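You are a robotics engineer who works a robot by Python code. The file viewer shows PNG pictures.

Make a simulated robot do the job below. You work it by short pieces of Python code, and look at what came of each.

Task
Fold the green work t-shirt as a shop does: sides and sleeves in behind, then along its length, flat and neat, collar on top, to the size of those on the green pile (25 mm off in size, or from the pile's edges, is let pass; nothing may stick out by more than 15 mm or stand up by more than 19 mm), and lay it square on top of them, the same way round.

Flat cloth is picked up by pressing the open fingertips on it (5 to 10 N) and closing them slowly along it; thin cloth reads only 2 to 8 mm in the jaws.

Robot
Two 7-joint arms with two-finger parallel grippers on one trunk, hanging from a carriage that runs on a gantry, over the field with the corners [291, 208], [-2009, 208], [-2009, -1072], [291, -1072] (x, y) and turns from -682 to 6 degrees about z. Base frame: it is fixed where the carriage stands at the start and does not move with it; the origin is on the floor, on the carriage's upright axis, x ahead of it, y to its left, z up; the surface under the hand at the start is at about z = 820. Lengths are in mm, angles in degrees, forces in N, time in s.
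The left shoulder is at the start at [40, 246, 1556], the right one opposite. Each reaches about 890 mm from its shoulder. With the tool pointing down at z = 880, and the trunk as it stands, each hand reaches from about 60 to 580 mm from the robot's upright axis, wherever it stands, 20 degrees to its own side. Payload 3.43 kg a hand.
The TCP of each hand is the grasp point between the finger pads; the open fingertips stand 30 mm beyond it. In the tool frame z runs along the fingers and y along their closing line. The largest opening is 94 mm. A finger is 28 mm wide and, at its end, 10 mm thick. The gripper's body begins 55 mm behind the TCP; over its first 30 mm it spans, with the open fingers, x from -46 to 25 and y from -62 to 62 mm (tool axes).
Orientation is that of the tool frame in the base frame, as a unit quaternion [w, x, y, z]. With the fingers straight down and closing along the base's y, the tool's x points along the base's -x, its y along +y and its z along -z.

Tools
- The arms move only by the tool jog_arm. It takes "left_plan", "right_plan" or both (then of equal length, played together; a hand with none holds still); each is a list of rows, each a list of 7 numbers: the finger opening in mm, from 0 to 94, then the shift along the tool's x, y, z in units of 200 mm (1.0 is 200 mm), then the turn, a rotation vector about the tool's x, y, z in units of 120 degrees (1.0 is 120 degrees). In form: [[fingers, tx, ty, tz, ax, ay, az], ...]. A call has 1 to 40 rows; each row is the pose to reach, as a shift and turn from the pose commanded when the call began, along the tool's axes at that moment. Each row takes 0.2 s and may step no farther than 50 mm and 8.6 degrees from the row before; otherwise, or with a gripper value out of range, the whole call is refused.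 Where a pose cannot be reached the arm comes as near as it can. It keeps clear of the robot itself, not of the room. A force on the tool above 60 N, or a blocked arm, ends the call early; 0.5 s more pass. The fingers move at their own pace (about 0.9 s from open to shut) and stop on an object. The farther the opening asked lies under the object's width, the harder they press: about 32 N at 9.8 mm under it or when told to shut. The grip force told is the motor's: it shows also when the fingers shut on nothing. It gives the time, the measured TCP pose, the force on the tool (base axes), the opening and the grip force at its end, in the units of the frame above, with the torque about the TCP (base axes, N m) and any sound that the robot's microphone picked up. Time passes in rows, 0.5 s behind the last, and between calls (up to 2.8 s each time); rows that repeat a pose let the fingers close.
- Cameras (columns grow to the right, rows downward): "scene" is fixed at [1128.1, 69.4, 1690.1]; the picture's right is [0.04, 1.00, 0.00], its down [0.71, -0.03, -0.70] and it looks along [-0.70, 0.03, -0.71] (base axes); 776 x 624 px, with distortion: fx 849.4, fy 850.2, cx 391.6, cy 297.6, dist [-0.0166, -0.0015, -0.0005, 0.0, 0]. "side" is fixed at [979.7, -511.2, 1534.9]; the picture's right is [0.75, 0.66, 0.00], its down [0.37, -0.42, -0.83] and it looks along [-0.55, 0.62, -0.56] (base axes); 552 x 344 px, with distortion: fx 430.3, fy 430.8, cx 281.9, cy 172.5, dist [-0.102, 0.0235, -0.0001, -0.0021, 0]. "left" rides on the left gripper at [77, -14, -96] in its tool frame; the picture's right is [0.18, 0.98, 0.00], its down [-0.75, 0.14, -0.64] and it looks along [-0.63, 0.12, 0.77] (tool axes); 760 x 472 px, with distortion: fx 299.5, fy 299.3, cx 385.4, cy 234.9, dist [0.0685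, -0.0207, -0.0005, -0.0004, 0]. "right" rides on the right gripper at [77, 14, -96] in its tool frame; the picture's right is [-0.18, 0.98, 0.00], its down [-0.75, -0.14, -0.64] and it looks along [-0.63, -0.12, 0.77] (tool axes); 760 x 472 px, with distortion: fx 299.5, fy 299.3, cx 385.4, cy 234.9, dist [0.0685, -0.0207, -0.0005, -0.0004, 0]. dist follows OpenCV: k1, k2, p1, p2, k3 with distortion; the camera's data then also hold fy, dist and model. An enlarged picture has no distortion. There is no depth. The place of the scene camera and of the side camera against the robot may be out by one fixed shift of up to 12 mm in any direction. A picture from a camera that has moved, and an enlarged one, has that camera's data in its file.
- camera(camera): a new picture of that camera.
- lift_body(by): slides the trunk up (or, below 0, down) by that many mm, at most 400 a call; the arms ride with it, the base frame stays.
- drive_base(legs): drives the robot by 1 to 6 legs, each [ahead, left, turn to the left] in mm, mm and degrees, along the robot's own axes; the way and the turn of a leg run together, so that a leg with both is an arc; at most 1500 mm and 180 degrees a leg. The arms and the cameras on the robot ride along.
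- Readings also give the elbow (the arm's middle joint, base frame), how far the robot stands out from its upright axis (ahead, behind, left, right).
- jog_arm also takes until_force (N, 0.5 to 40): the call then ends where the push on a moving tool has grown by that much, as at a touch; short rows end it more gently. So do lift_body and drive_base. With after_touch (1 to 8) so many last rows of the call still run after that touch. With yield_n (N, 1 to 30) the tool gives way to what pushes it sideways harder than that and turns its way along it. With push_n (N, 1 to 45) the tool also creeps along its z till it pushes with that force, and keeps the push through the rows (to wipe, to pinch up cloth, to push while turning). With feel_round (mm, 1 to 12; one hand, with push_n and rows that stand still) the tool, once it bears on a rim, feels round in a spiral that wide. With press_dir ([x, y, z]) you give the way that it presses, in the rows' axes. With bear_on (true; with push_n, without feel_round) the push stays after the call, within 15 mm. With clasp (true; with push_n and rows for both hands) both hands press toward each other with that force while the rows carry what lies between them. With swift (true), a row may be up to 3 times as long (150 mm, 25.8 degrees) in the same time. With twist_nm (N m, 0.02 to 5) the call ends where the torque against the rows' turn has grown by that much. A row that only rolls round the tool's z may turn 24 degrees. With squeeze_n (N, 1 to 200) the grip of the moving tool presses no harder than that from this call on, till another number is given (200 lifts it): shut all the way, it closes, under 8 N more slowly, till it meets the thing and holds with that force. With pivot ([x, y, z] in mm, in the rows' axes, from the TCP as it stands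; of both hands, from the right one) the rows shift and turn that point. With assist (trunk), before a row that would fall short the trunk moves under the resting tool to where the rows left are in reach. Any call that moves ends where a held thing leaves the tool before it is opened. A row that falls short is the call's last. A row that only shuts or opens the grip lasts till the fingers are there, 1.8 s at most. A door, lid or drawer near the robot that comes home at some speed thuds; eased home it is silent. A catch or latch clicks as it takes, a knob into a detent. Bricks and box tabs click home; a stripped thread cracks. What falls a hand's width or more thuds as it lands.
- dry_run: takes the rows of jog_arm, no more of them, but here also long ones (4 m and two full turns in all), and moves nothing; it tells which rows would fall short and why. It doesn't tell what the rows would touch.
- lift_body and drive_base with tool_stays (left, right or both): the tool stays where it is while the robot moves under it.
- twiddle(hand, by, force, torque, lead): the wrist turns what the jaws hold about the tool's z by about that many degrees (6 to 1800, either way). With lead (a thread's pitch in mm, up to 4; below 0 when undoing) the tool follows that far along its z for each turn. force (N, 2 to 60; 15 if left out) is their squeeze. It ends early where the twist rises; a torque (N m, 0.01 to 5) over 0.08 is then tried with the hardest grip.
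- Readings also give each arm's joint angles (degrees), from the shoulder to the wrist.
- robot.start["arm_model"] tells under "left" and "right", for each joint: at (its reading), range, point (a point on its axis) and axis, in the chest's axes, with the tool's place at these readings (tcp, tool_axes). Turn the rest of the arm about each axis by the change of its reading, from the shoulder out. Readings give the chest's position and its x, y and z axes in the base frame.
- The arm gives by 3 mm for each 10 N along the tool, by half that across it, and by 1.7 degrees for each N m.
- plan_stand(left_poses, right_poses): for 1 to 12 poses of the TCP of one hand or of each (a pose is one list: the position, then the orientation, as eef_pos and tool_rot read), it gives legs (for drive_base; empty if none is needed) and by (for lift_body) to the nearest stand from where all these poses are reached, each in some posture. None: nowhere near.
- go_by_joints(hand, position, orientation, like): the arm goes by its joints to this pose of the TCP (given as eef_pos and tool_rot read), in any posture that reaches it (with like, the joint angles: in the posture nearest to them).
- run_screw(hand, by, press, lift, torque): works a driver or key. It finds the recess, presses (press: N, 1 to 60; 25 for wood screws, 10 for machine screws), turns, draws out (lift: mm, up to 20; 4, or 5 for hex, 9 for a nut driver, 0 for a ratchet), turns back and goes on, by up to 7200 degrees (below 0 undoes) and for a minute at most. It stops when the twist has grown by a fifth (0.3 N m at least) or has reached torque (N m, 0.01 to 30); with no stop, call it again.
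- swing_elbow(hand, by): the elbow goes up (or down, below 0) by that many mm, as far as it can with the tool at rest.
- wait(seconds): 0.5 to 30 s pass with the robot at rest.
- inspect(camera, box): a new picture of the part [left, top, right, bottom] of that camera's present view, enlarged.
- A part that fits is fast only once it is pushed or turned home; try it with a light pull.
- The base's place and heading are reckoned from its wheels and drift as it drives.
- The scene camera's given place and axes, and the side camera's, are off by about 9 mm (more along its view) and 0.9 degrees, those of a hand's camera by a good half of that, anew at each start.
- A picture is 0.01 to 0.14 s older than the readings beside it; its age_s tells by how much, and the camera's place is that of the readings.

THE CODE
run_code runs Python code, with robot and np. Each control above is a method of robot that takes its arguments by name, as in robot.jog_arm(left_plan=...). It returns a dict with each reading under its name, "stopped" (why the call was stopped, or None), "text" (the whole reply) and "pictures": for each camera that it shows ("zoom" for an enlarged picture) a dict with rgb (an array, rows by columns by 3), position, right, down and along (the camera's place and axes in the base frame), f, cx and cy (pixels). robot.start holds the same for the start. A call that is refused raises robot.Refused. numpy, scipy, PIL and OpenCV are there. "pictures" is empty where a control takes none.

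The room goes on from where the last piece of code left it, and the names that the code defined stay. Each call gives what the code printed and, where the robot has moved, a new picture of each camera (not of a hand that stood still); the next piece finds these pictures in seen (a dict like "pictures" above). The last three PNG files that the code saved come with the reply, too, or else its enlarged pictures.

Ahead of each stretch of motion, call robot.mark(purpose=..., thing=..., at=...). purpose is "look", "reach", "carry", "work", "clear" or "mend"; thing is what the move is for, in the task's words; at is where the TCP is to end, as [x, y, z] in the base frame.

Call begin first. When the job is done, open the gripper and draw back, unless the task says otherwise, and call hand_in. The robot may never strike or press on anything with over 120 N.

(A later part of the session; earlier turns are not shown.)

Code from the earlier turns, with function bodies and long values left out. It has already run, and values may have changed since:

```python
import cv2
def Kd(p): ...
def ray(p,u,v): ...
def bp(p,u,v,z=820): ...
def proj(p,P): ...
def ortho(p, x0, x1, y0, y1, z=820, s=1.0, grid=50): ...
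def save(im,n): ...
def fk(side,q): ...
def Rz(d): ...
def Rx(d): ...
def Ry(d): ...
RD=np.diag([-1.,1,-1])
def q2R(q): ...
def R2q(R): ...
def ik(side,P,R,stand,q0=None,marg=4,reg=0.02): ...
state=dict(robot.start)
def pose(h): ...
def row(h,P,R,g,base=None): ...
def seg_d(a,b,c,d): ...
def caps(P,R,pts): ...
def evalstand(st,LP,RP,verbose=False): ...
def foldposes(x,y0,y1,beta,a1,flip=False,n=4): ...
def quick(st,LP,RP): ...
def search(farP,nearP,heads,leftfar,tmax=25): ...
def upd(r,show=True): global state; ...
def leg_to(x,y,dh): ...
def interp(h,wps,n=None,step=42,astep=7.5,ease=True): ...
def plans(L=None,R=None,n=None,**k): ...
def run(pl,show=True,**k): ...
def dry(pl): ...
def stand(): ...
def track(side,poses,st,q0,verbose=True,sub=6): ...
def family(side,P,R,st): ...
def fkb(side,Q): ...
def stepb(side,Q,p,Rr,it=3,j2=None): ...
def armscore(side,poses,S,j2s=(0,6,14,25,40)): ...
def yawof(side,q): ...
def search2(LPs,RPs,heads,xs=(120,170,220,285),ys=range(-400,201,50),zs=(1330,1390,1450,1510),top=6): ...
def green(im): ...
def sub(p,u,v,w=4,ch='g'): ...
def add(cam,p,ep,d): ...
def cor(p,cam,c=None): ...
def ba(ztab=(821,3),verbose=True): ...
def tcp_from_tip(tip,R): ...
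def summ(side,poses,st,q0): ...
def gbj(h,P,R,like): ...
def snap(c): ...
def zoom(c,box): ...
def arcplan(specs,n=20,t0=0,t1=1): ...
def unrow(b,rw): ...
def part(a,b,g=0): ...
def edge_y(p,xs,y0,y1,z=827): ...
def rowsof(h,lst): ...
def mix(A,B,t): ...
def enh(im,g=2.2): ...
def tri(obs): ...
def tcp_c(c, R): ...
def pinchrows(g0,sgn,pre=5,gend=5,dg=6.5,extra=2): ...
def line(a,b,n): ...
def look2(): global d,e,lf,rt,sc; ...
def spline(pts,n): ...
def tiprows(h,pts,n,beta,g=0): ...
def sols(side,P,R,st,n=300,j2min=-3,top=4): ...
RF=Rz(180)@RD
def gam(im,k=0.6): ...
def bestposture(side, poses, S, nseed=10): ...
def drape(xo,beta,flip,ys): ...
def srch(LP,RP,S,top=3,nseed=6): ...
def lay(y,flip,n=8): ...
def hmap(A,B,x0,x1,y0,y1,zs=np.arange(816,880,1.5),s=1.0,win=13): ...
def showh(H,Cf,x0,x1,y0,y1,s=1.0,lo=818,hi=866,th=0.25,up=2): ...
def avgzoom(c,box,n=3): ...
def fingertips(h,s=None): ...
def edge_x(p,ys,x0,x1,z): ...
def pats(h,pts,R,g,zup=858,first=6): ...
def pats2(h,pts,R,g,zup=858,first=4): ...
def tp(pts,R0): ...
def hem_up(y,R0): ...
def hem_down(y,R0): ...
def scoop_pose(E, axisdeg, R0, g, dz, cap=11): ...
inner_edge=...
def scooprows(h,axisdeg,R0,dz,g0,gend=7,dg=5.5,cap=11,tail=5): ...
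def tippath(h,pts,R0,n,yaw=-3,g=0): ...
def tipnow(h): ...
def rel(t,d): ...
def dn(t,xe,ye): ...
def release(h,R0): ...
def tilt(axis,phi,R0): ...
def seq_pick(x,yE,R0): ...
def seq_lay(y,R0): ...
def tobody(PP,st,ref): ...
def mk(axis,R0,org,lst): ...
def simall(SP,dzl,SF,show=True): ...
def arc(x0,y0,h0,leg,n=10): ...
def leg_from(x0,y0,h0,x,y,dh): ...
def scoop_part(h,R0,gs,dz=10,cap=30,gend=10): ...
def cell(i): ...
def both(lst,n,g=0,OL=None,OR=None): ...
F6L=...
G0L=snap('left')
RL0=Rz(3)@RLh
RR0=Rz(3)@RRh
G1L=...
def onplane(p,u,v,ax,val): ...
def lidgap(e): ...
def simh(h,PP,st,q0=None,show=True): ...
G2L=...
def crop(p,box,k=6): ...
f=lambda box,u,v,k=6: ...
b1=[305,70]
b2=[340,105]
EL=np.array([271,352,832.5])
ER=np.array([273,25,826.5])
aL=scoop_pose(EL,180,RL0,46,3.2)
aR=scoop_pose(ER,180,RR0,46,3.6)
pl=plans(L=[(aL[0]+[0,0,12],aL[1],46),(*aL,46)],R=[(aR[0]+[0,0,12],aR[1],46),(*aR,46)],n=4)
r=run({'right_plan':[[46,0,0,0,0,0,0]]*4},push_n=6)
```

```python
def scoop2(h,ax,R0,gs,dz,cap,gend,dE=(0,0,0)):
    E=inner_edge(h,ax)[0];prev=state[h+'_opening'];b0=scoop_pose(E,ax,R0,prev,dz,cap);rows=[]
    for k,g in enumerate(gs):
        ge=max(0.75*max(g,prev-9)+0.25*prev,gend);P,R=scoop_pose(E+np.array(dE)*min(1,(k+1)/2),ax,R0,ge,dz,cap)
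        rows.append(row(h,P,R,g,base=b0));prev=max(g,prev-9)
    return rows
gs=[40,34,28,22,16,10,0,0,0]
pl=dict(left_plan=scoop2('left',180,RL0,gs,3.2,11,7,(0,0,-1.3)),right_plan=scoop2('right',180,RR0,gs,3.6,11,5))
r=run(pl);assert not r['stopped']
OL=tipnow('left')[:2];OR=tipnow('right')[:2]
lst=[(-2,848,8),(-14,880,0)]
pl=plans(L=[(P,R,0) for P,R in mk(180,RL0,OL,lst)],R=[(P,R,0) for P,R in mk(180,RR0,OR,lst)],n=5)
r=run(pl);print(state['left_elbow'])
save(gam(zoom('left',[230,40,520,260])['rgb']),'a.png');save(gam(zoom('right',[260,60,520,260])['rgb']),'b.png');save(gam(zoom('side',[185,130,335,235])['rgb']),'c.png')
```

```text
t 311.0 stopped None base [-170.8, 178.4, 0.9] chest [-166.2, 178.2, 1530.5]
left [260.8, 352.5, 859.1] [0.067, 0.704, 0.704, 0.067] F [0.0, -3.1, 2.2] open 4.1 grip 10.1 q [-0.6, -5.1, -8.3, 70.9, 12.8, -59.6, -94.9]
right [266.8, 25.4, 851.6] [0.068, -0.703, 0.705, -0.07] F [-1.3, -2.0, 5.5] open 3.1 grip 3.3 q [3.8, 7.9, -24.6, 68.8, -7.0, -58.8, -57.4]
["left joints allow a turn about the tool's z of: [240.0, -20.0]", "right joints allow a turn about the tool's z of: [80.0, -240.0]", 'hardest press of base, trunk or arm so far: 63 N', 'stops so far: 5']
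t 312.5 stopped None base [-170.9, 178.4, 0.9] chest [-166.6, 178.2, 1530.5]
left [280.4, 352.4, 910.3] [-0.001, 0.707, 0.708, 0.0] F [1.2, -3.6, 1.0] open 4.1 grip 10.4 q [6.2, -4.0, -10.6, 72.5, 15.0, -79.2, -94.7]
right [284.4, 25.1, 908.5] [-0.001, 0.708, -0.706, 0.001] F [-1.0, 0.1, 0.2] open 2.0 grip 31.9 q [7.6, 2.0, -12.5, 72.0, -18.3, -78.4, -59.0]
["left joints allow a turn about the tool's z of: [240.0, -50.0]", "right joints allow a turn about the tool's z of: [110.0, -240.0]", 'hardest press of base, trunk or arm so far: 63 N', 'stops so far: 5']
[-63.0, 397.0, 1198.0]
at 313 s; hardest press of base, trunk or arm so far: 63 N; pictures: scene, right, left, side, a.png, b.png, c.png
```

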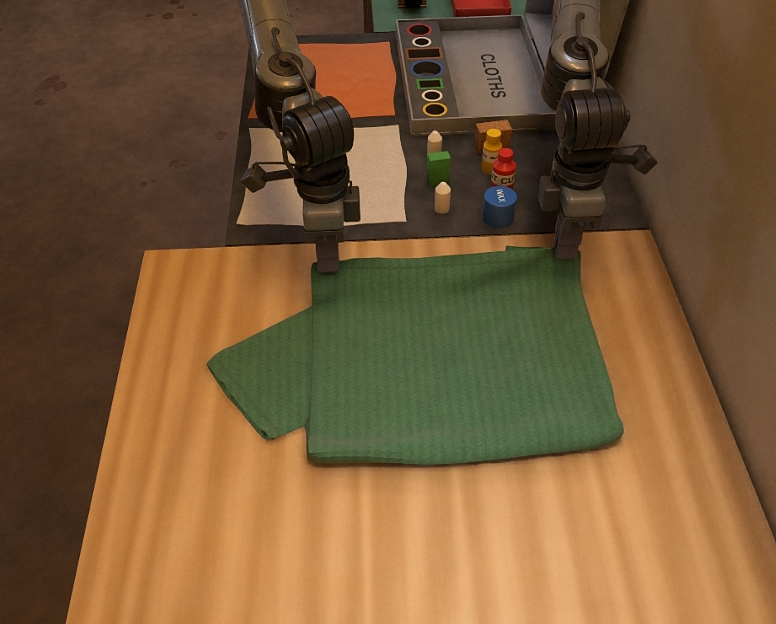

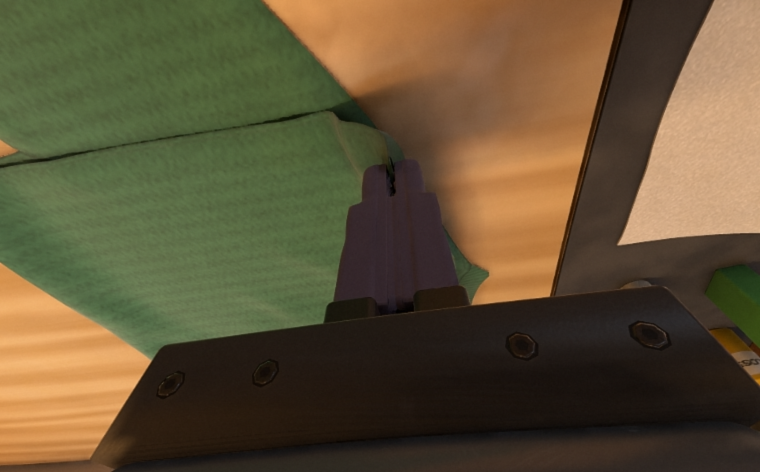

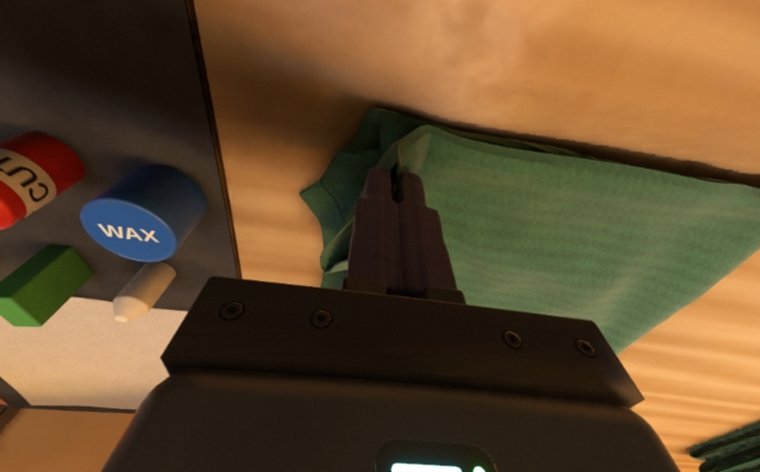

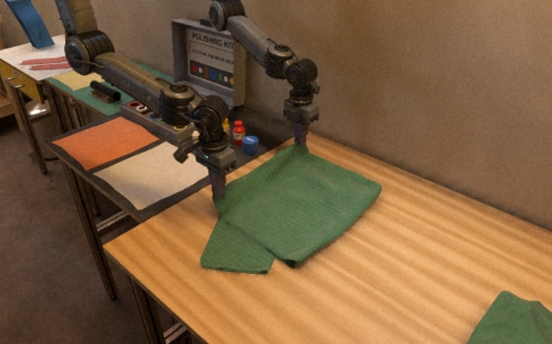

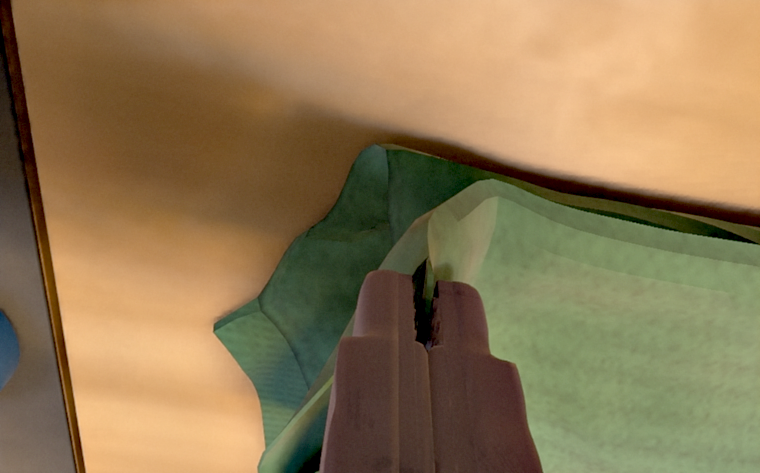

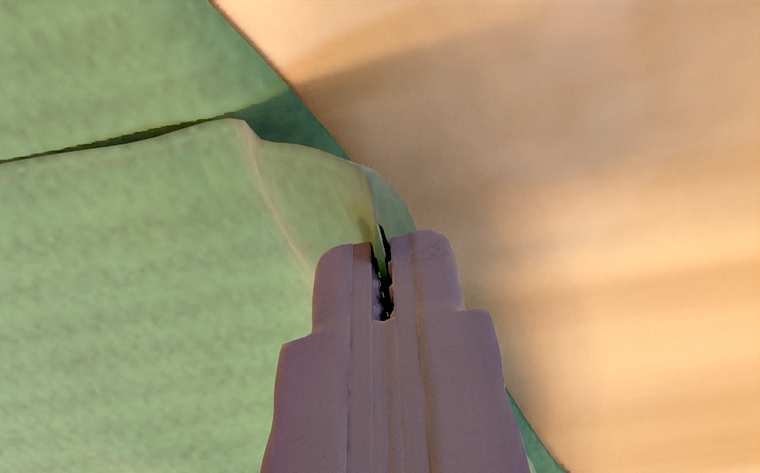

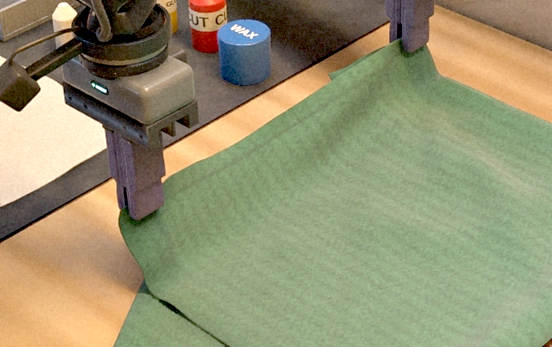

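```python
robot.mark(purpose='mend',thing='green work t-shirt: open the hem half out',at=[880,352,866])
lst=[(-45,950,-4),(-100,1012,-4)]
WL=mk(180,RL0,OL,lst);WR=mk(180,RR0,OR,lst)
simh('left',WL,stand());simh('right',WR,stand())
pl=plans(L=[(P,R,0) for P,R in WL],R=[(P,R,0) for P,R in WR],n=8)
if dry(pl):
    r=run(pl,False);assert not r['stopped'];print(state['left_elbow'],tipnow('left'),tipnow('right'))
    r=robot.drive_base(legs=[leg_to(272,172,0)]);upd(r);print(tipnow('left'),tipnow('right'))
```

```text
left [ 12.  -3. -12.  76.  16. -93. -94.] err 0 elbow [ -28.  404. 1207.] lid 130
left [  22.   -3.  -12.   73.   15. -100.  -94.] err 0 elbow [  25.  403. 1229.] lid 182
right [ 13.  -3.  -5.  75. -21. -93. -62.] err 0 elbow [ -16.  -46. 1208.] lid 486
right [ 22.  -5.  -2.  72. -21. -99. -64.] err 0 elbow [  34.  -34. 1231.] lid 492
dry: every row is in reach
["left joints allow a turn about the tool's z of: [160.0, -320.0]", "right joints allow a turn about the tool's z of: [320.0, -160.0]", 'hardest press of base, trunk or arm so far: 63 N', 'stops so far: 5']
[25.0, 402.0, 1229.0] [ 366.8  352.5 1012.4] [ 372.8   24.8 1012.3]
t 318.2 stopped None base [273.6, 174.8, 0.9] chest [275.5, 172.8, 1530.4]
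left [810.6, 347.8, 1042.1] [-0.023, 0.705, 0.708, -0.026] F [-0.3, -2.4, 1.9] open 4.1 grip 10.5 q [22.0, -3.3, -11.3, 73.2, 13.4, -99.6, -92.5]
right [817.9, 20.8, 1042.1] [0.024, 0.708, -0.705, -0.025] F [-0.6, -0.1, -0.7] open 2.0 grip 32.2 q [22.6, -5.1, -1.9, 72.0, -22.4, -99.4, -63.1]
[ 808.5  347.7 1012.2] [ 815.8   20.8 1012.2]
at 318 s; hardest press of base, trunk or arm so far: 63 N; pictures: scene, right, left, side
```

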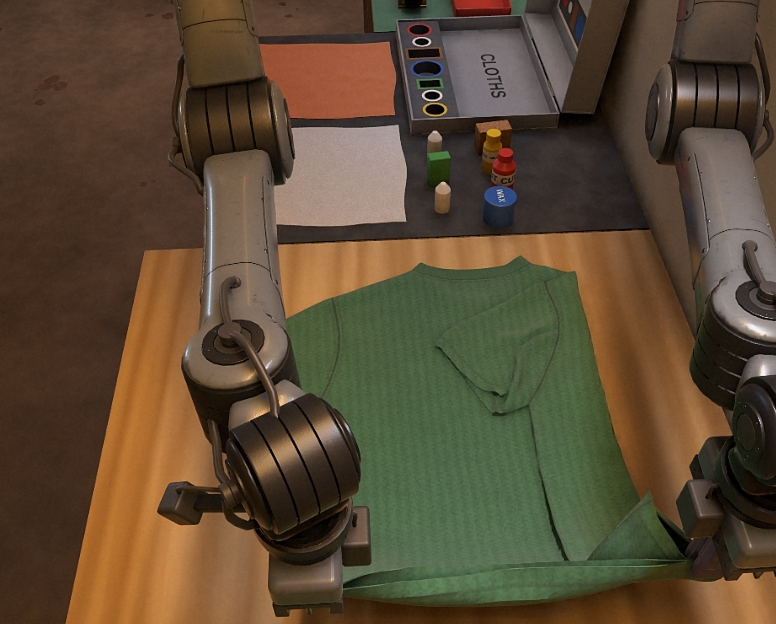

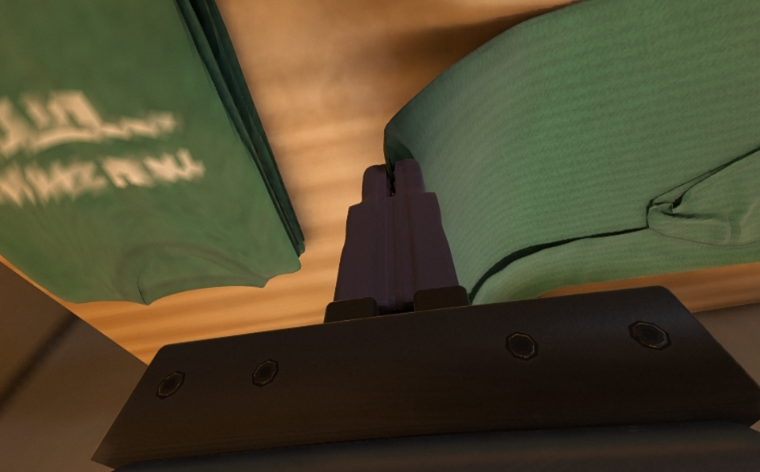

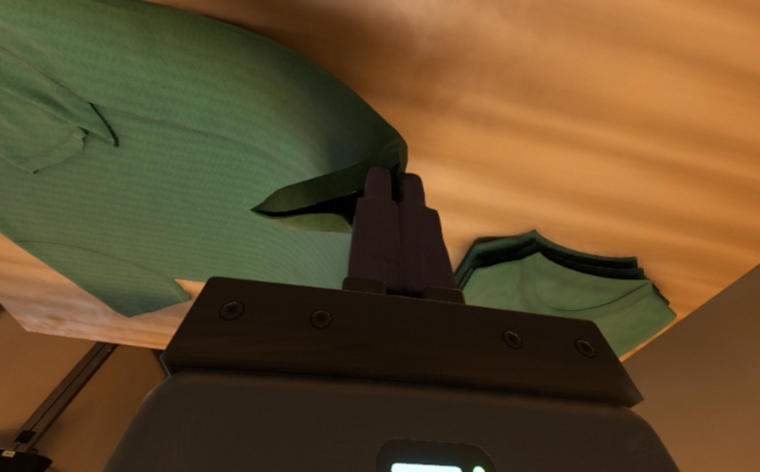

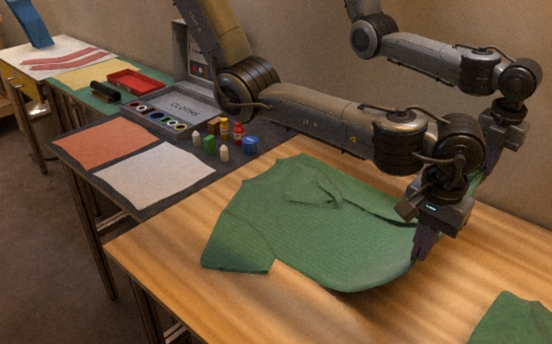

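```python
H0D=snap('side');H0R=snap('right');H0L=snap('left');H0S=snap('scene')
Zd=zoom('side',[260,200,470,320]);save(gam(Zd['rgb']),'a.png')
pts=[(274,259),(300,273),(320,284),(340,292),(360,291),(380,285),(400,274),(412,264)]
for u,v in pts:print((u,v),onplane(H0D,u,v,1,0).round(0),bp(H0D,u,v,823).round(0))
print(edge_x(H0R,[-40,0,40,80,120,160],880,1000,850))
save(gam(ortho(H0R,560,1100,-120,300,z=824,s=1.2),0.8),'o.png')
```

```text
(274, 259) [497.   0. 807.] [508. -12. 823.]
(300, 273) [575.   0. 816.] [579.  -5. 823.]
(320, 284) [631.   0. 822.] [632.  -1. 823.]
(340, 292) [682.   0. 836.] [677.  10. 823.]
(360, 291) [727.   0. 873.] [707.  40. 823.]
(380, 285) [765.   0. 919.] [730.  82. 823.]
(400, 274) [798.   0. 972.] [747. 138. 823.]
(412, 264) [ 814.    0. 1007.] [752. 182. 823.]
[918.0, 922.5, 926.0, 929.5, 933.0, 937.0]
at 320 s; hardest press of base, trunk or arm so far: 63 N; pictures: a.png, o.png
```

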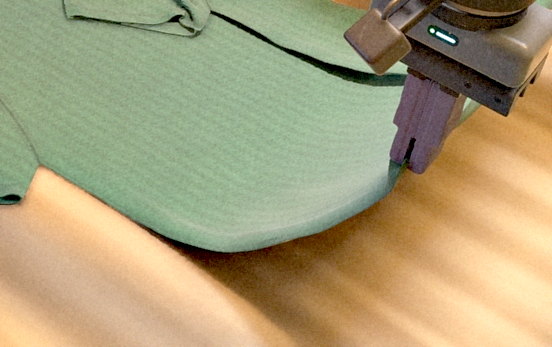

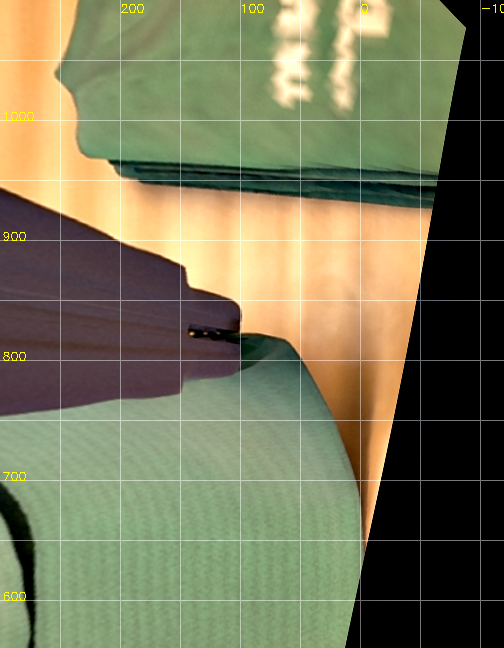

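```python
tl,tr=tipnow('left'),tipnow('right')
def P2(x,y,z,ph,R0): return mk(0,R0,(x,y),[(0,z,ph)])[0]
s3=(290,173,0.9,1365)
for h,t,R0,xe in(('left',tl,RL0,888),('right',tr,RR0,893)):
    PP=[P2(t[0]+15,t[1],945,4,R0),P2(xe-30,t[1],885,6,R0),P2(xe,t[1],836,8,R0)]+([P2(xe+45,t[1],833,0,R0)] if h=='left' else [P2(xe+8,t[1],880,0,R0)])
    simh(h,PP,s3)
```

```text
left [  24.   -4.   -8.   86.    1. -114.  -83.] err 0 elbow [ 492.  395. 1069.] lid 597
left [  30.   -5.   -7.   67.    1. -103.  -84.] err 0 elbow [ 521.  392. 1088.] lid 627
left [ 40.  -5.  -5.  44.   1. -92. -84.] err 0 elbow [ 565.  388. 1125.] lid 672
left [ 45.  -6.  -5.  35.   1. -80. -84.] err 0 elbow [ 585.  388. 1147.] lid 692
right [  24.   -6.   -4.   85.   -9. -114.  -74.] err 0 elbow [ 500.  -29. 1071.] lid 754
right [  30.   -5.   -4.   67.   -9. -103.  -74.] err 0 elbow [ 529.  -35. 1089.] lid 780
right [ 40.  -5.  -4.  43.  -7. -91. -75.] err 0 elbow [ 574.  -36. 1126.] lid 818
right [ 33.  -4.  -5.  62.  -8. -95. -74.] err 0 elbow [ 544.  -40. 1100.] lid 796
at 320 s; hardest press of base, trunk or arm so far: 63 N; pictures: none, as the robot has not moved
```

```python
r=robot.lift_body(by=-70);upd(r,False);assert not r['stopped']
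tl,tr=tipnow('left'),tipnow('right')
pl=plans(L=[(*P2(tl[0]+38,tl[1]+1,905,4,RL0),0)],R=[(*P2(tr[0]+38,tr[1]+1,905,4,RR0),0)],n=4)
assert dry(pl);r=run(pl,False)
r=robot.lift_body(by=-110,tool_stays='both');upd(r,False);print(stand(),r['stopped'],tipnow('left'),tipnow('right'))
pl=plans(L=[(*P2(872,tl[1]+2,870,6,RL0),0),(*P2(888,tl[1]+2,833,7,RL0),0)],R=[(*P2(878,tr[1]+1,870,5,RR0),0),(*P2(893,tr[1]+1,829,4,RR0),0)],n=6)
if dry(pl):
    r=run(pl)
    H1R=snap('right');H1L=snap('left')
    save(np.hstack([gam(ortho(H1L,700,1000,160,420,z=826,s=2),0.8),gam(ortho(H1R,700,1000,-60,200,z=824,s=2),0.8)]),'o.png')
```

```text
dry: every row is in reach
["left joints allow a turn about the tool's z of: [230.0, -360.0]", "right joints allow a turn about the tool's z of: [360.0, -230.0]", 'hardest press of base, trunk or arm so far: 63 N', 'stops so far: 5']
(275.8, 172.9, 0.9, 1350.2) None [846.4 348.7 904.5] [854.3  21.8 905.8]
dry: every row is in reach
t 327.1 stopped None base [274.1, 174.8, 0.9] chest [276.1, 172.9, 1350.8]
left [892.2, 350.4, 863.4] [-0.046, 0.707, 0.705, -0.043] F [-0.5, -2.1, 3.7] open 4.1 grip 10.1 q [42.8, -6.4, -5.9, 40.1, 10.4, -90.5, -92.9]
right [895.6, 21.5, 859.5] [-0.025, -0.705, 0.709, 0.024] F [-1.4, -0.3, 2.4] open 2.0 grip 31.8 q [39.9, -3.7, -4.4, 44.8, -18.2, -88.9, -64.7]
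["left joints allow a turn about the tool's z of: [130.0, -300.0]", "right joints allow a turn about the tool's z of: [310.0, -150.0]", 'hardest press of base, trunk or arm so far: 63 N', 'stops so far: 5']
at 328 s; hardest press of base, trunk or arm so far: 63 N; pictures: scene, right, left, side, o.png
```

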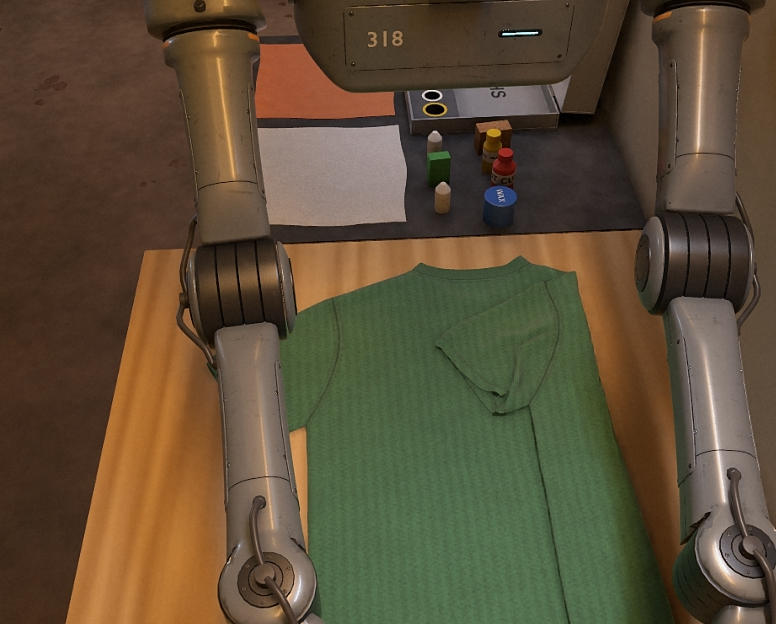

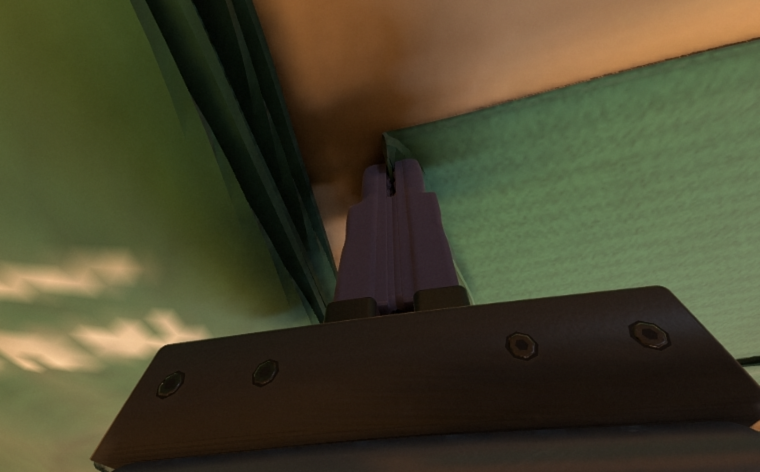

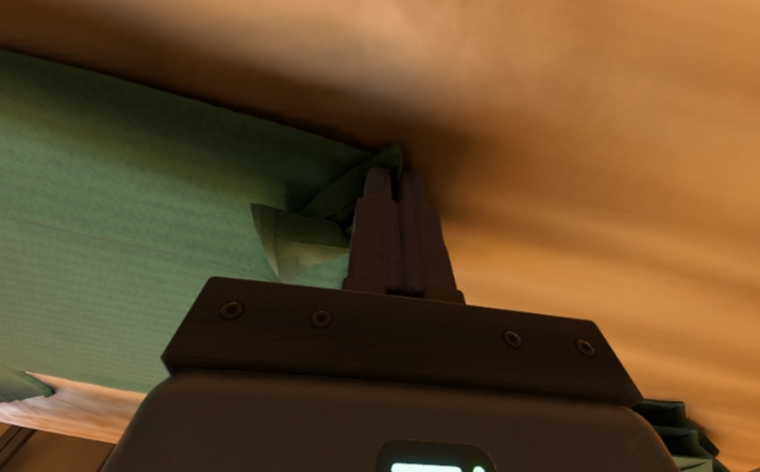

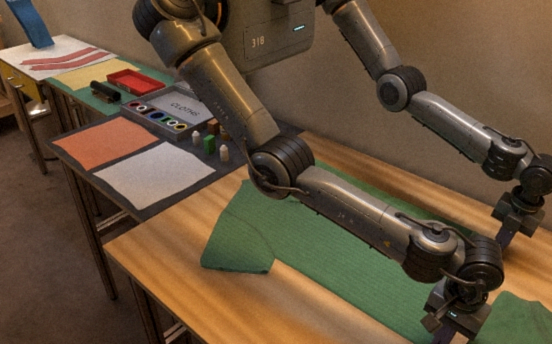

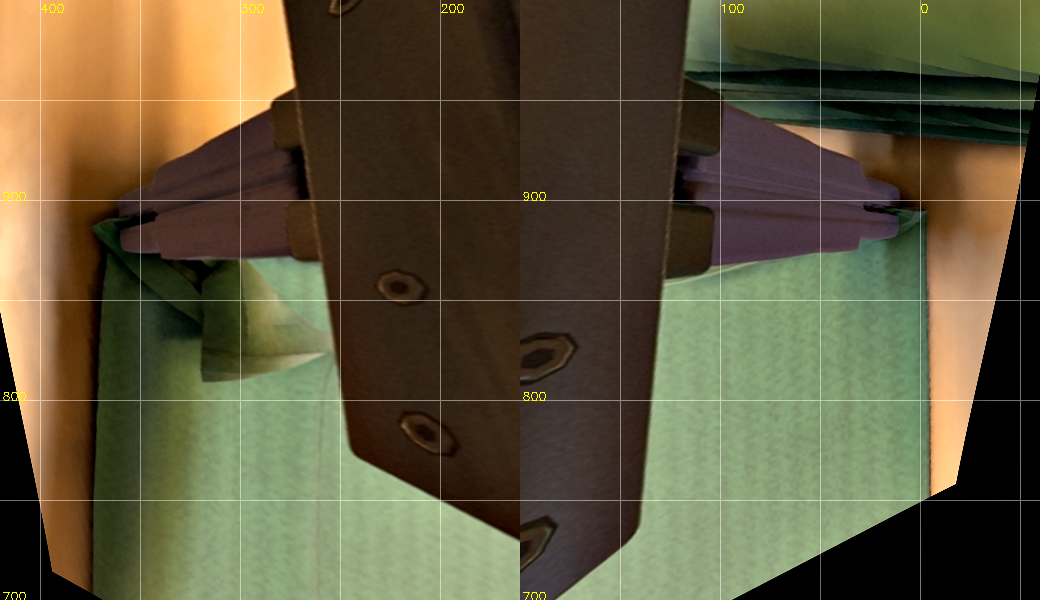

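```python
save(gam(avgzoom('left',[220,120,440,300])['rgb'],0.5),'a.png')
Zd=avgzoom('side',[440,190,552,290]);save(gam(Zd['rgb'],0.5),'b.png')
save(gam(avgzoom('right',[380,150,760,400])['rgb'],0.5),'c.png')
```

```text
at 328 s; hardest press of base, trunk or arm so far: 63 N; pictures: a.png, b.png, c.png
```

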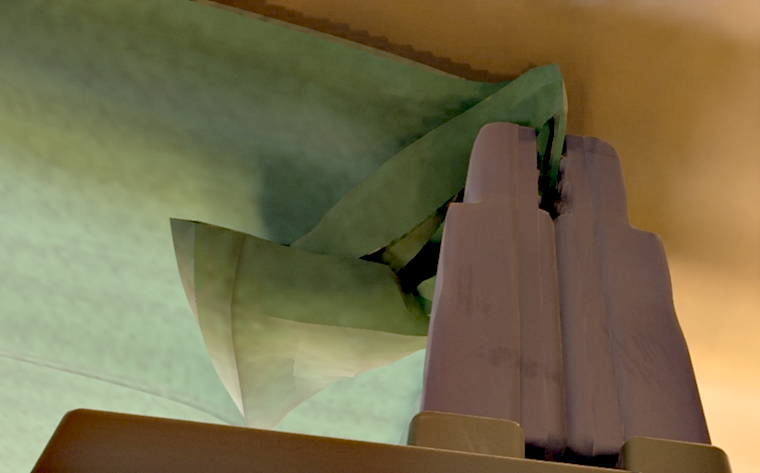

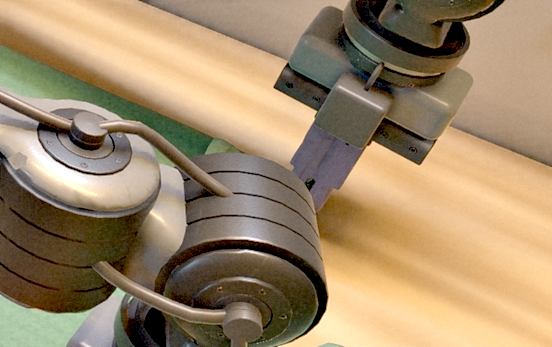

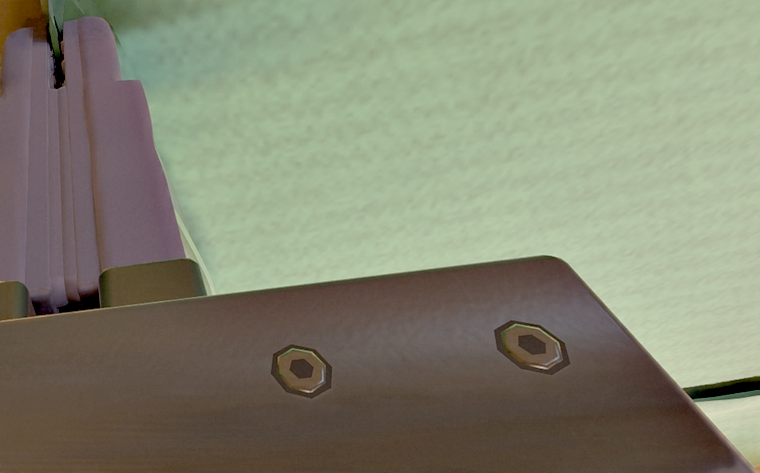

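```python
robot.mark(purpose='clear',thing='green work t-shirt hem',at=[815,300,925])
tl,tr=tipnow('left'),tipnow('right')
Ls=[(*P2(tl[0]+dx,tl[1]+dy,z,ph,RL0),g) for dx,dy,z,ph,g in[(0,0,833,7,18),(3,0,833,6,18),(8,0,832,5,18),(20,0,831,2,18),(32,0,830,-1,18),(42,0,830,-4,18),(44,0,850,-4,12),(20,-10,885,-2,0),(-20,-28,900,0,0),(-62,-45,897,0,0)]]
Rs=[(*P2(tr[0]+dx,tr[1]+dy,z,ph,RR0),g) for dx,dy,z,ph,g in[(0,0,829,4,14),(1,0,829,3,14),(3,0,829,2,14),(8,0,829,0,14),(12,0,830,-2,14),(13,0,840,-2,14),(10,0,865,-2,10),(-5,12,890,0,0),(-30,30,900,0,0),(-55,50,900,0,0)]]
pl=dict(left_plan=rowsof('left',Ls),right_plan=rowsof('right',Rs))
if dry(pl):
    r=run(pl)
    H2R=snap('right');H2L=snap('left')
    save(np.hstack([gam(ortho(H2L,740,1000,140,420,z=828,s=2),0.7),gam(ortho(H2R,740,1000,-60,260,z=824,s=2),0.7)]),'o.png')
    save(gam(avgzoom('left',[280,60,620,290])['rgb'],0.5),'a.png')
```

```text
dry: every row is in reach
t 330.2 stopped None base [274.0, 174.8, 0.9] chest [275.9, 172.8, 1350.7]
left [825.9, 305.1, 926.6] [0.003, 0.706, 0.708, 0.003] F [0.1, -3.2, 3.0] open 0.0 grip 24.6 q [24.4, -4.0, -17.0, 80.0, 13.3, -104.4, -86.7]
right [837.8, 70.9, 929.1] [-0.002, 0.708, -0.706, 0.002] F [0.5, -2.8, 0.0] open 0.0 grip 24.9 q [25.9, -8.7, -5.9, 76.8, -21.7, -104.3, -58.9]
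["left joints allow a turn about the tool's z of: [150.0, -60.0]", "right joints allow a turn about the tool's z of: [40.0, -160.0]", 'hardest press of base, trunk or arm so far: 63 N', 'stops so far: 5']
at 330 s; hardest press of base, trunk or arm so far: 63 N; pictures: scene, right, left, side, o.png, a.png
```

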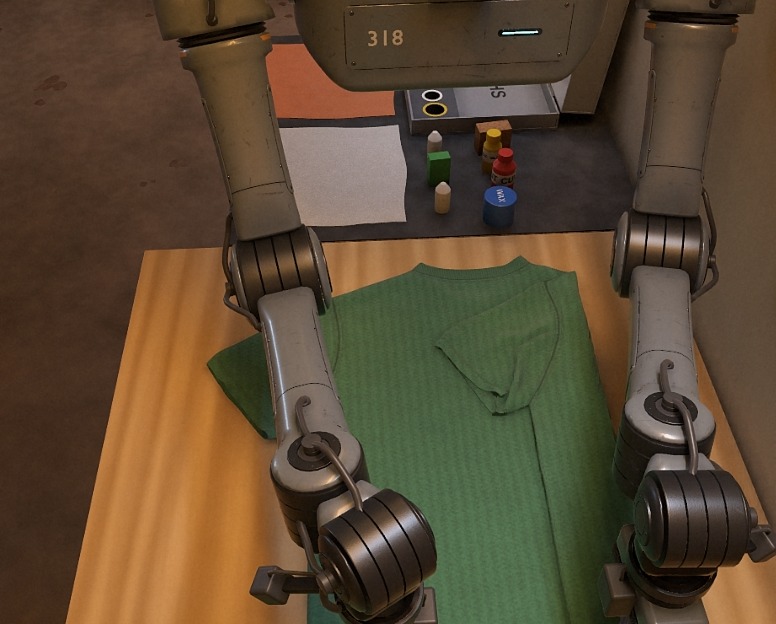

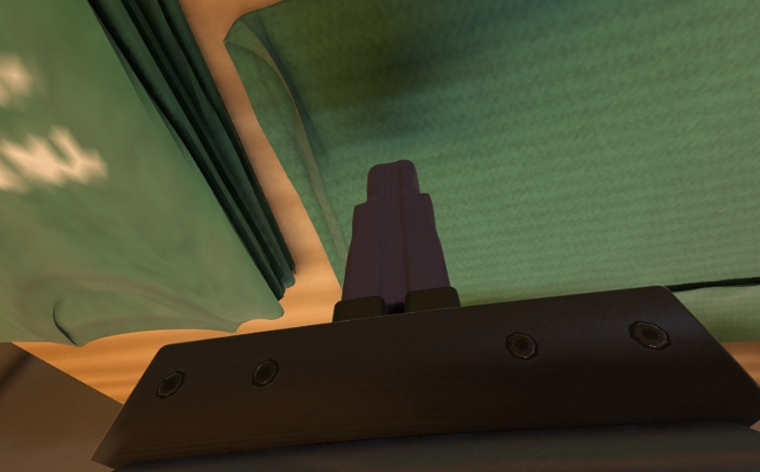

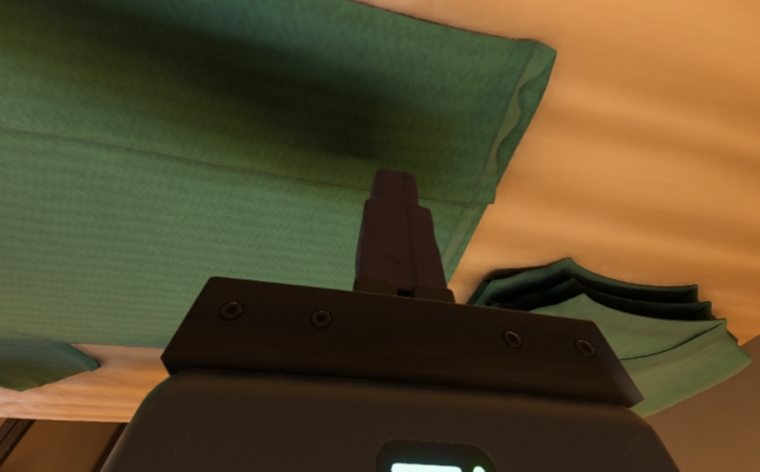

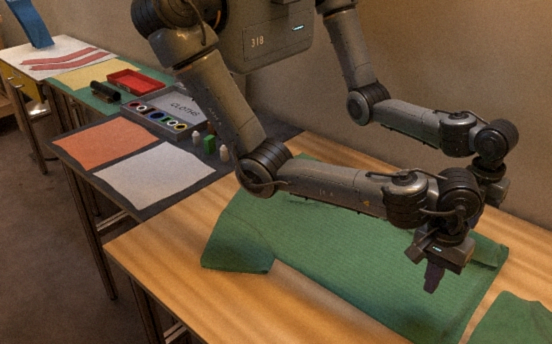

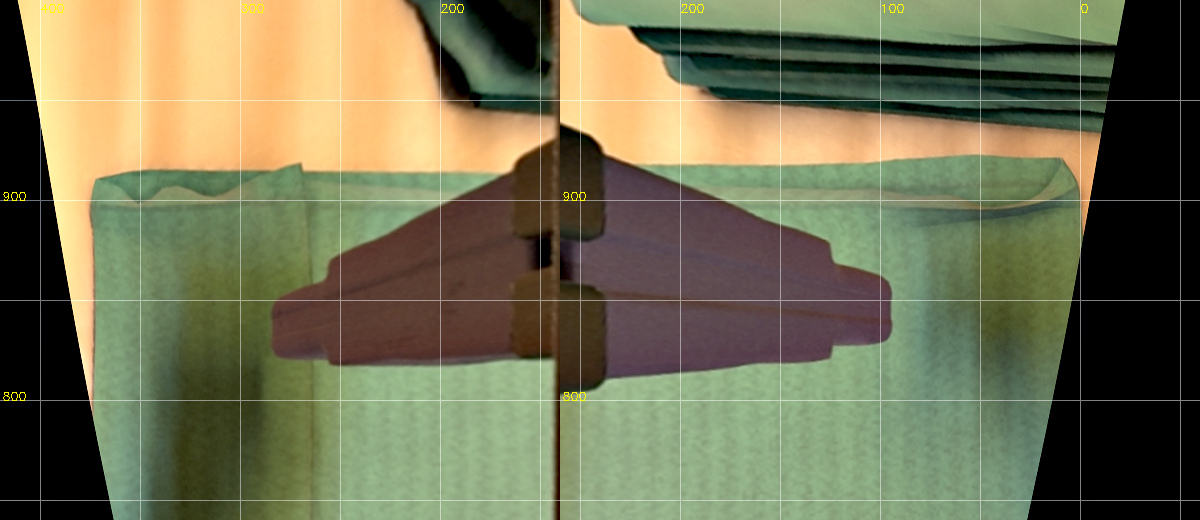

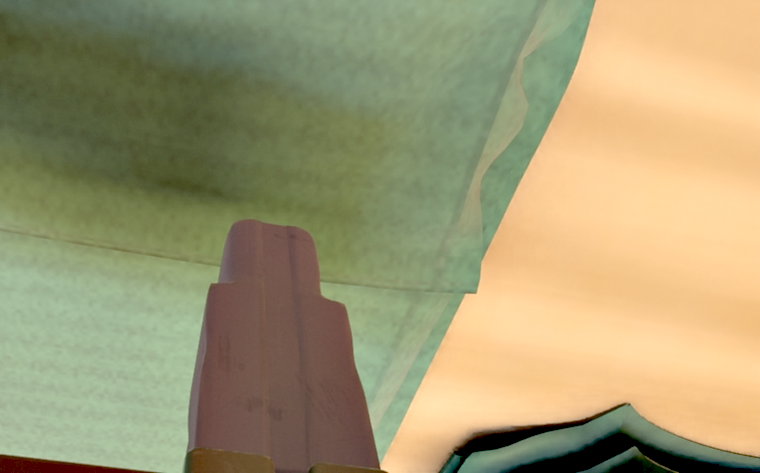

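```python
def PY(x,y,z,ph,R0,lean=0):
    # ph>0: wrist toward +y ; lean>0: fingers toward +x
    R=Rx(-ph)@Ry(-lean)@R0;return tcp_from_tip([x,y,z],R),R
def foldsim(hd,by,zc,dy,leanR=0,leanL=0,show=False,phR=20,phL=35,dr=False):
    S1=(289,by,hd,zc);S2=(289,by+dy,hd,zc);s0=stand();res=[]
    for h,R0,x,A,B,ln in(('left',RF,885,[(10,900,-4),(10,823,-5),(25,823,-11),(100-dy/2,868,5)],[(100+dy/2,868,5),(175,836,phL),(220,832,15)],leanL),
                         ('right',RD,412,[(-122,900,-4),(-122,823,-5),(-105,823,-11),(-60,925,-5),(100-dy/2,985,0)],[(100+dy/2,985,0),(260,925,10),(305,842,phR),(345,838,10)],leanR)):
        PP=tobody([PY(x,*a,R0,ln) for a in A],S1,s0)+tobody([PY(x,*a,R0,ln) for a in B],S2,s0)
        Q=np.array(track(h,PP,s0,state[h+'_joint angles'],False,3))
        err=max(np.linalg.norm(Rz(s0[2])@fk(h,q)[0]+[s0[0],s0[1],s0[3]]-P) for q,(P,R) in zip(Q,PP))
        res.append((round(err),round(Q[:,1].min()),round(np.abs(Q[:,4]).max()),round(np.abs(Q[:,5]).max()),round(Q[:,3].min()),round(Q[:,3].max()),round(np.abs(Q[:,6]).max())))
        if show:print(Q.round(0))
        if dr:dry({h+'_plan':[row(h,P,R,30) for P,R in PP]})
    return res
for hd in(-30,-45,-60):
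    for by in(90,160):
        for zc in(1440,1520):
            print(hd,by,zc,foldsim(hd,by,zc,120))
```

```text
-30 90 1440 [(0, -8, 47, 94, 47, 70, 152), (0, -12, 13, 111, 73, 128, 76)]
-30 90 1520 [(9, -2, 40, 78, 10, 52, 154), (0, -18, 14, 97, 52, 116, 57)]
-30 160 1440 [(0, -7, 43, 89, 20, 63, 143), (0, -11, 21, 110, 85, 133, 78)]
-30 160 1520 [(29, -6, 33, 70, 10, 39, 152), (0, -9, 9, 97, 68, 122, 58)]
-45 90 1440 [(0, -12, 41, 98, 68, 85, 170), (0, -14, 11, 112, 72, 123, 67)]
-45 90 1520 [(0, 5, 52, 84, 45, 69, 146), (0, -19, 12, 98, 51, 112, 51)]
-45 160 1440 [(0, -11, 45, 96, 56, 78, 154), (0, -6, 17, 111, 83, 127, 67)]
-45 160 1520 [(0, 6, 51, 82, 19, 58, 130), (0, -8, 10, 97, 66, 116, 51)]
-60 90 1440 [(0, -7, 53, 100, 80, 95, 171), (0, -15, 10, 112, 73, 119, 60)]
-60 90 1520 [(0, 1, 56, 87, 56, 81, 155), (0, -19, 12, 99, 52, 109, 45)]
-60 160 1440 [(0, -11, 41, 99, 72, 89, 171), (0, -6, 13, 112, 83, 122, 57)]
-60 160 1520 [(0, 2, 53, 86, 51, 74, 146), (0, -10, 11, 99, 65, 111, 42)]
at 330 s; hardest press of base, trunk or arm so far: 63 N; pictures: none, as the robot has not moved
```

```python
print(foldsim(-45,165,1490,120,show=True,dr=True))
print(foldsim(-40,165,1480,120,leanR=10,dr=True))
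```

```text
[[  21.    5.    4.   64.  -13.  -87. -127.]
 [  27.    7.   -2.   41.   -9.  -72. -128.]
 [  29.    7.   -6.   38.   -7.  -74. -127.]
 [  15.    4.   16.   66.  -19.  -78. -132.]
 [  15.    4.   16.   66.  -19.  -78. -132.]
 [  16.   -0.   51.   55.  -48.  -59. -142.]
 [  10.    3.   33.   65.  -33.  -69. -137.]]
dry: every row is in reach
[[ -18.    2.  -19.  107.   -4.  -90.  -22.]
 [ -15.    1.  -17.   92.   -4.  -79.  -24.]
 [ -16.   -5.  -10.   91.   -9.  -82.  -28.]
 [ -21.    6.  -29.  113.   -3.  -93.  -13.]
 [ -11.   16.  -58.  121.   -4. -102.   18.]
 [ -11.   16.  -58.  121.   -4. -102.   18.]
 [   6.    9.  -90.  102.   -4. -100.   48.]
 [   9.   -5. -104.   74.   -0.  -94.   58.]
 [   5.   -5.  -99.   75.   -2.  -87.   56.]]
dry: every row is in reach
[(0, 0, 48, 87, 38, 66, 142), (0, -5, 9, 102, 74, 121, 58)]
dry: every row is in reach
dry: right hand would fall short: row 3 (row 3: the arm would meet the robot's body; short by 7.0 mm and 3.0 degrees; another posture of the arm reaches the last pose; with assist the robot looks for a place from which the rows are in reach)
[(0, -1, 46, 87, 30, 63, 141), (0, -14, 14, 96, 81, 128, 68)]
at 330 s; hardest press of base, trunk or arm so far: 63 N; pictures: scene, side
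```

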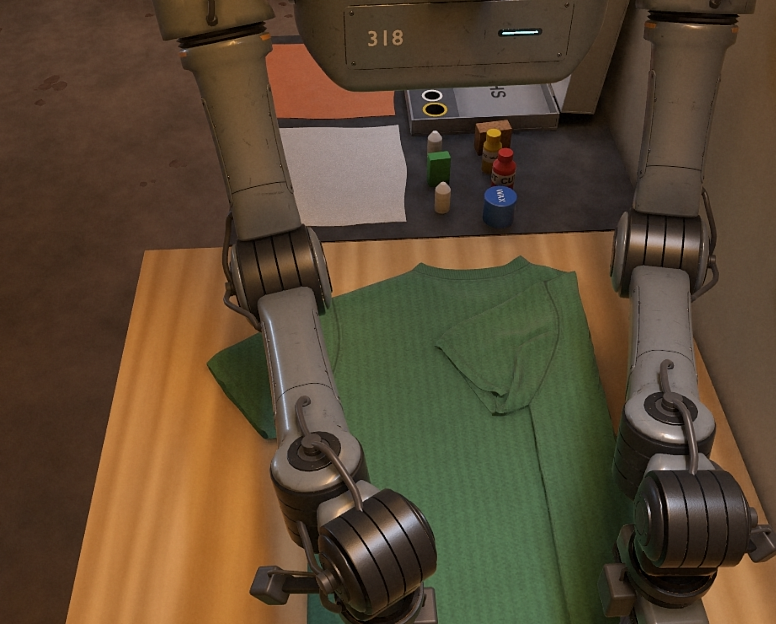

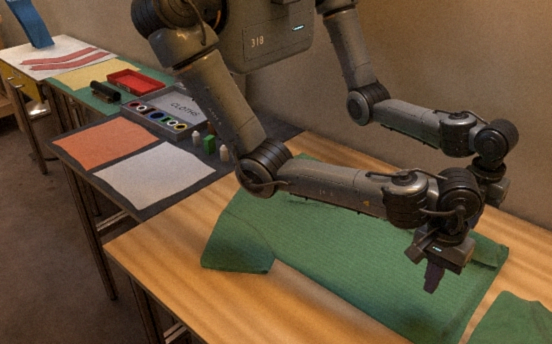

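```python
robot.mark(purpose='reach',thing='green work t-shirt: open side and sleeve',at=[885,8,900])
r=robot.lift_body(by=139);upd(r,False);assert not r['stopped']
r=robot.drive_base(legs=[leg_to(286,163,-45.9)]);upd(r,False);print(stand(),r['stopped']);assert not r['stopped']
WL=[PY(884,8,868,-4,RF)];WR=[PY(412,-126,866,-4,RD)]
simh('left',WL,stand());simh('right',WR,stand())
pl=plans(L=[(*WL[0],44)],R=[(*WR[0],48)])
if dry(pl):
    r=run(pl);print(state['left_elbow'],state['right_elbow'])
    H3R=snap('right');H3L=snap('left');H3S=snap('scene')
    save(np.hstack([gam(ortho(H3L,820,960,-50,90,z=823,s=4,grid=10),0.7),gam(ortho(H3R,350,490,-180,-40,z=823,s=4,grid=10),0.7)]),'o.png')
```

```text
(287.5, 161.7, -45.7, 1490.4) None
left [  21.    6.    3.   57.  -11.  -81. -129.] err 0 elbow [ 625.  224. 1188.] lid 761
right [-16.   2. -20. 100.  -2. -85. -23.] err 0 elbow [  89.    7. 1157.] lid 459
dry: every row is in reach
t 337.7 stopped None base [286.2, 158.3, -45.7] chest [287.4, 161.2, 1490.4]
left [883.3, 4.4, 897.6] [-0.035, 0.999, 0.002, -0.001] F [-2.1, -1.5, 2.4] open 43.7 grip 0.1 q [21.8, 6.5, 2.6, 56.6, -13.4, -81.1, -126.1]
right [411.5, -128.6, 895.4] [0.0, 0.0, 0.999, 0.033] F [-1.1, 0.4, -0.7] open 48.1 grip 0.0 q [-16.6, 2.6, -19.7, 99.9, -3.8, -85.0, -22.1]
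["left joints allow a turn about the tool's z of: [180.0, -360.0]", "right joints allow a turn about the tool's z of: [150.0, -300.0]", 'hardest press of base, trunk or arm so far: 63 N', 'stops so far: 5']
[627.0, 224.0, 1190.0] [88.0, 6.0, 1157.0]
at 338 s; hardest press of base, trunk or arm so far: 63 N; pictures: scene, right, left, side, o.png
```

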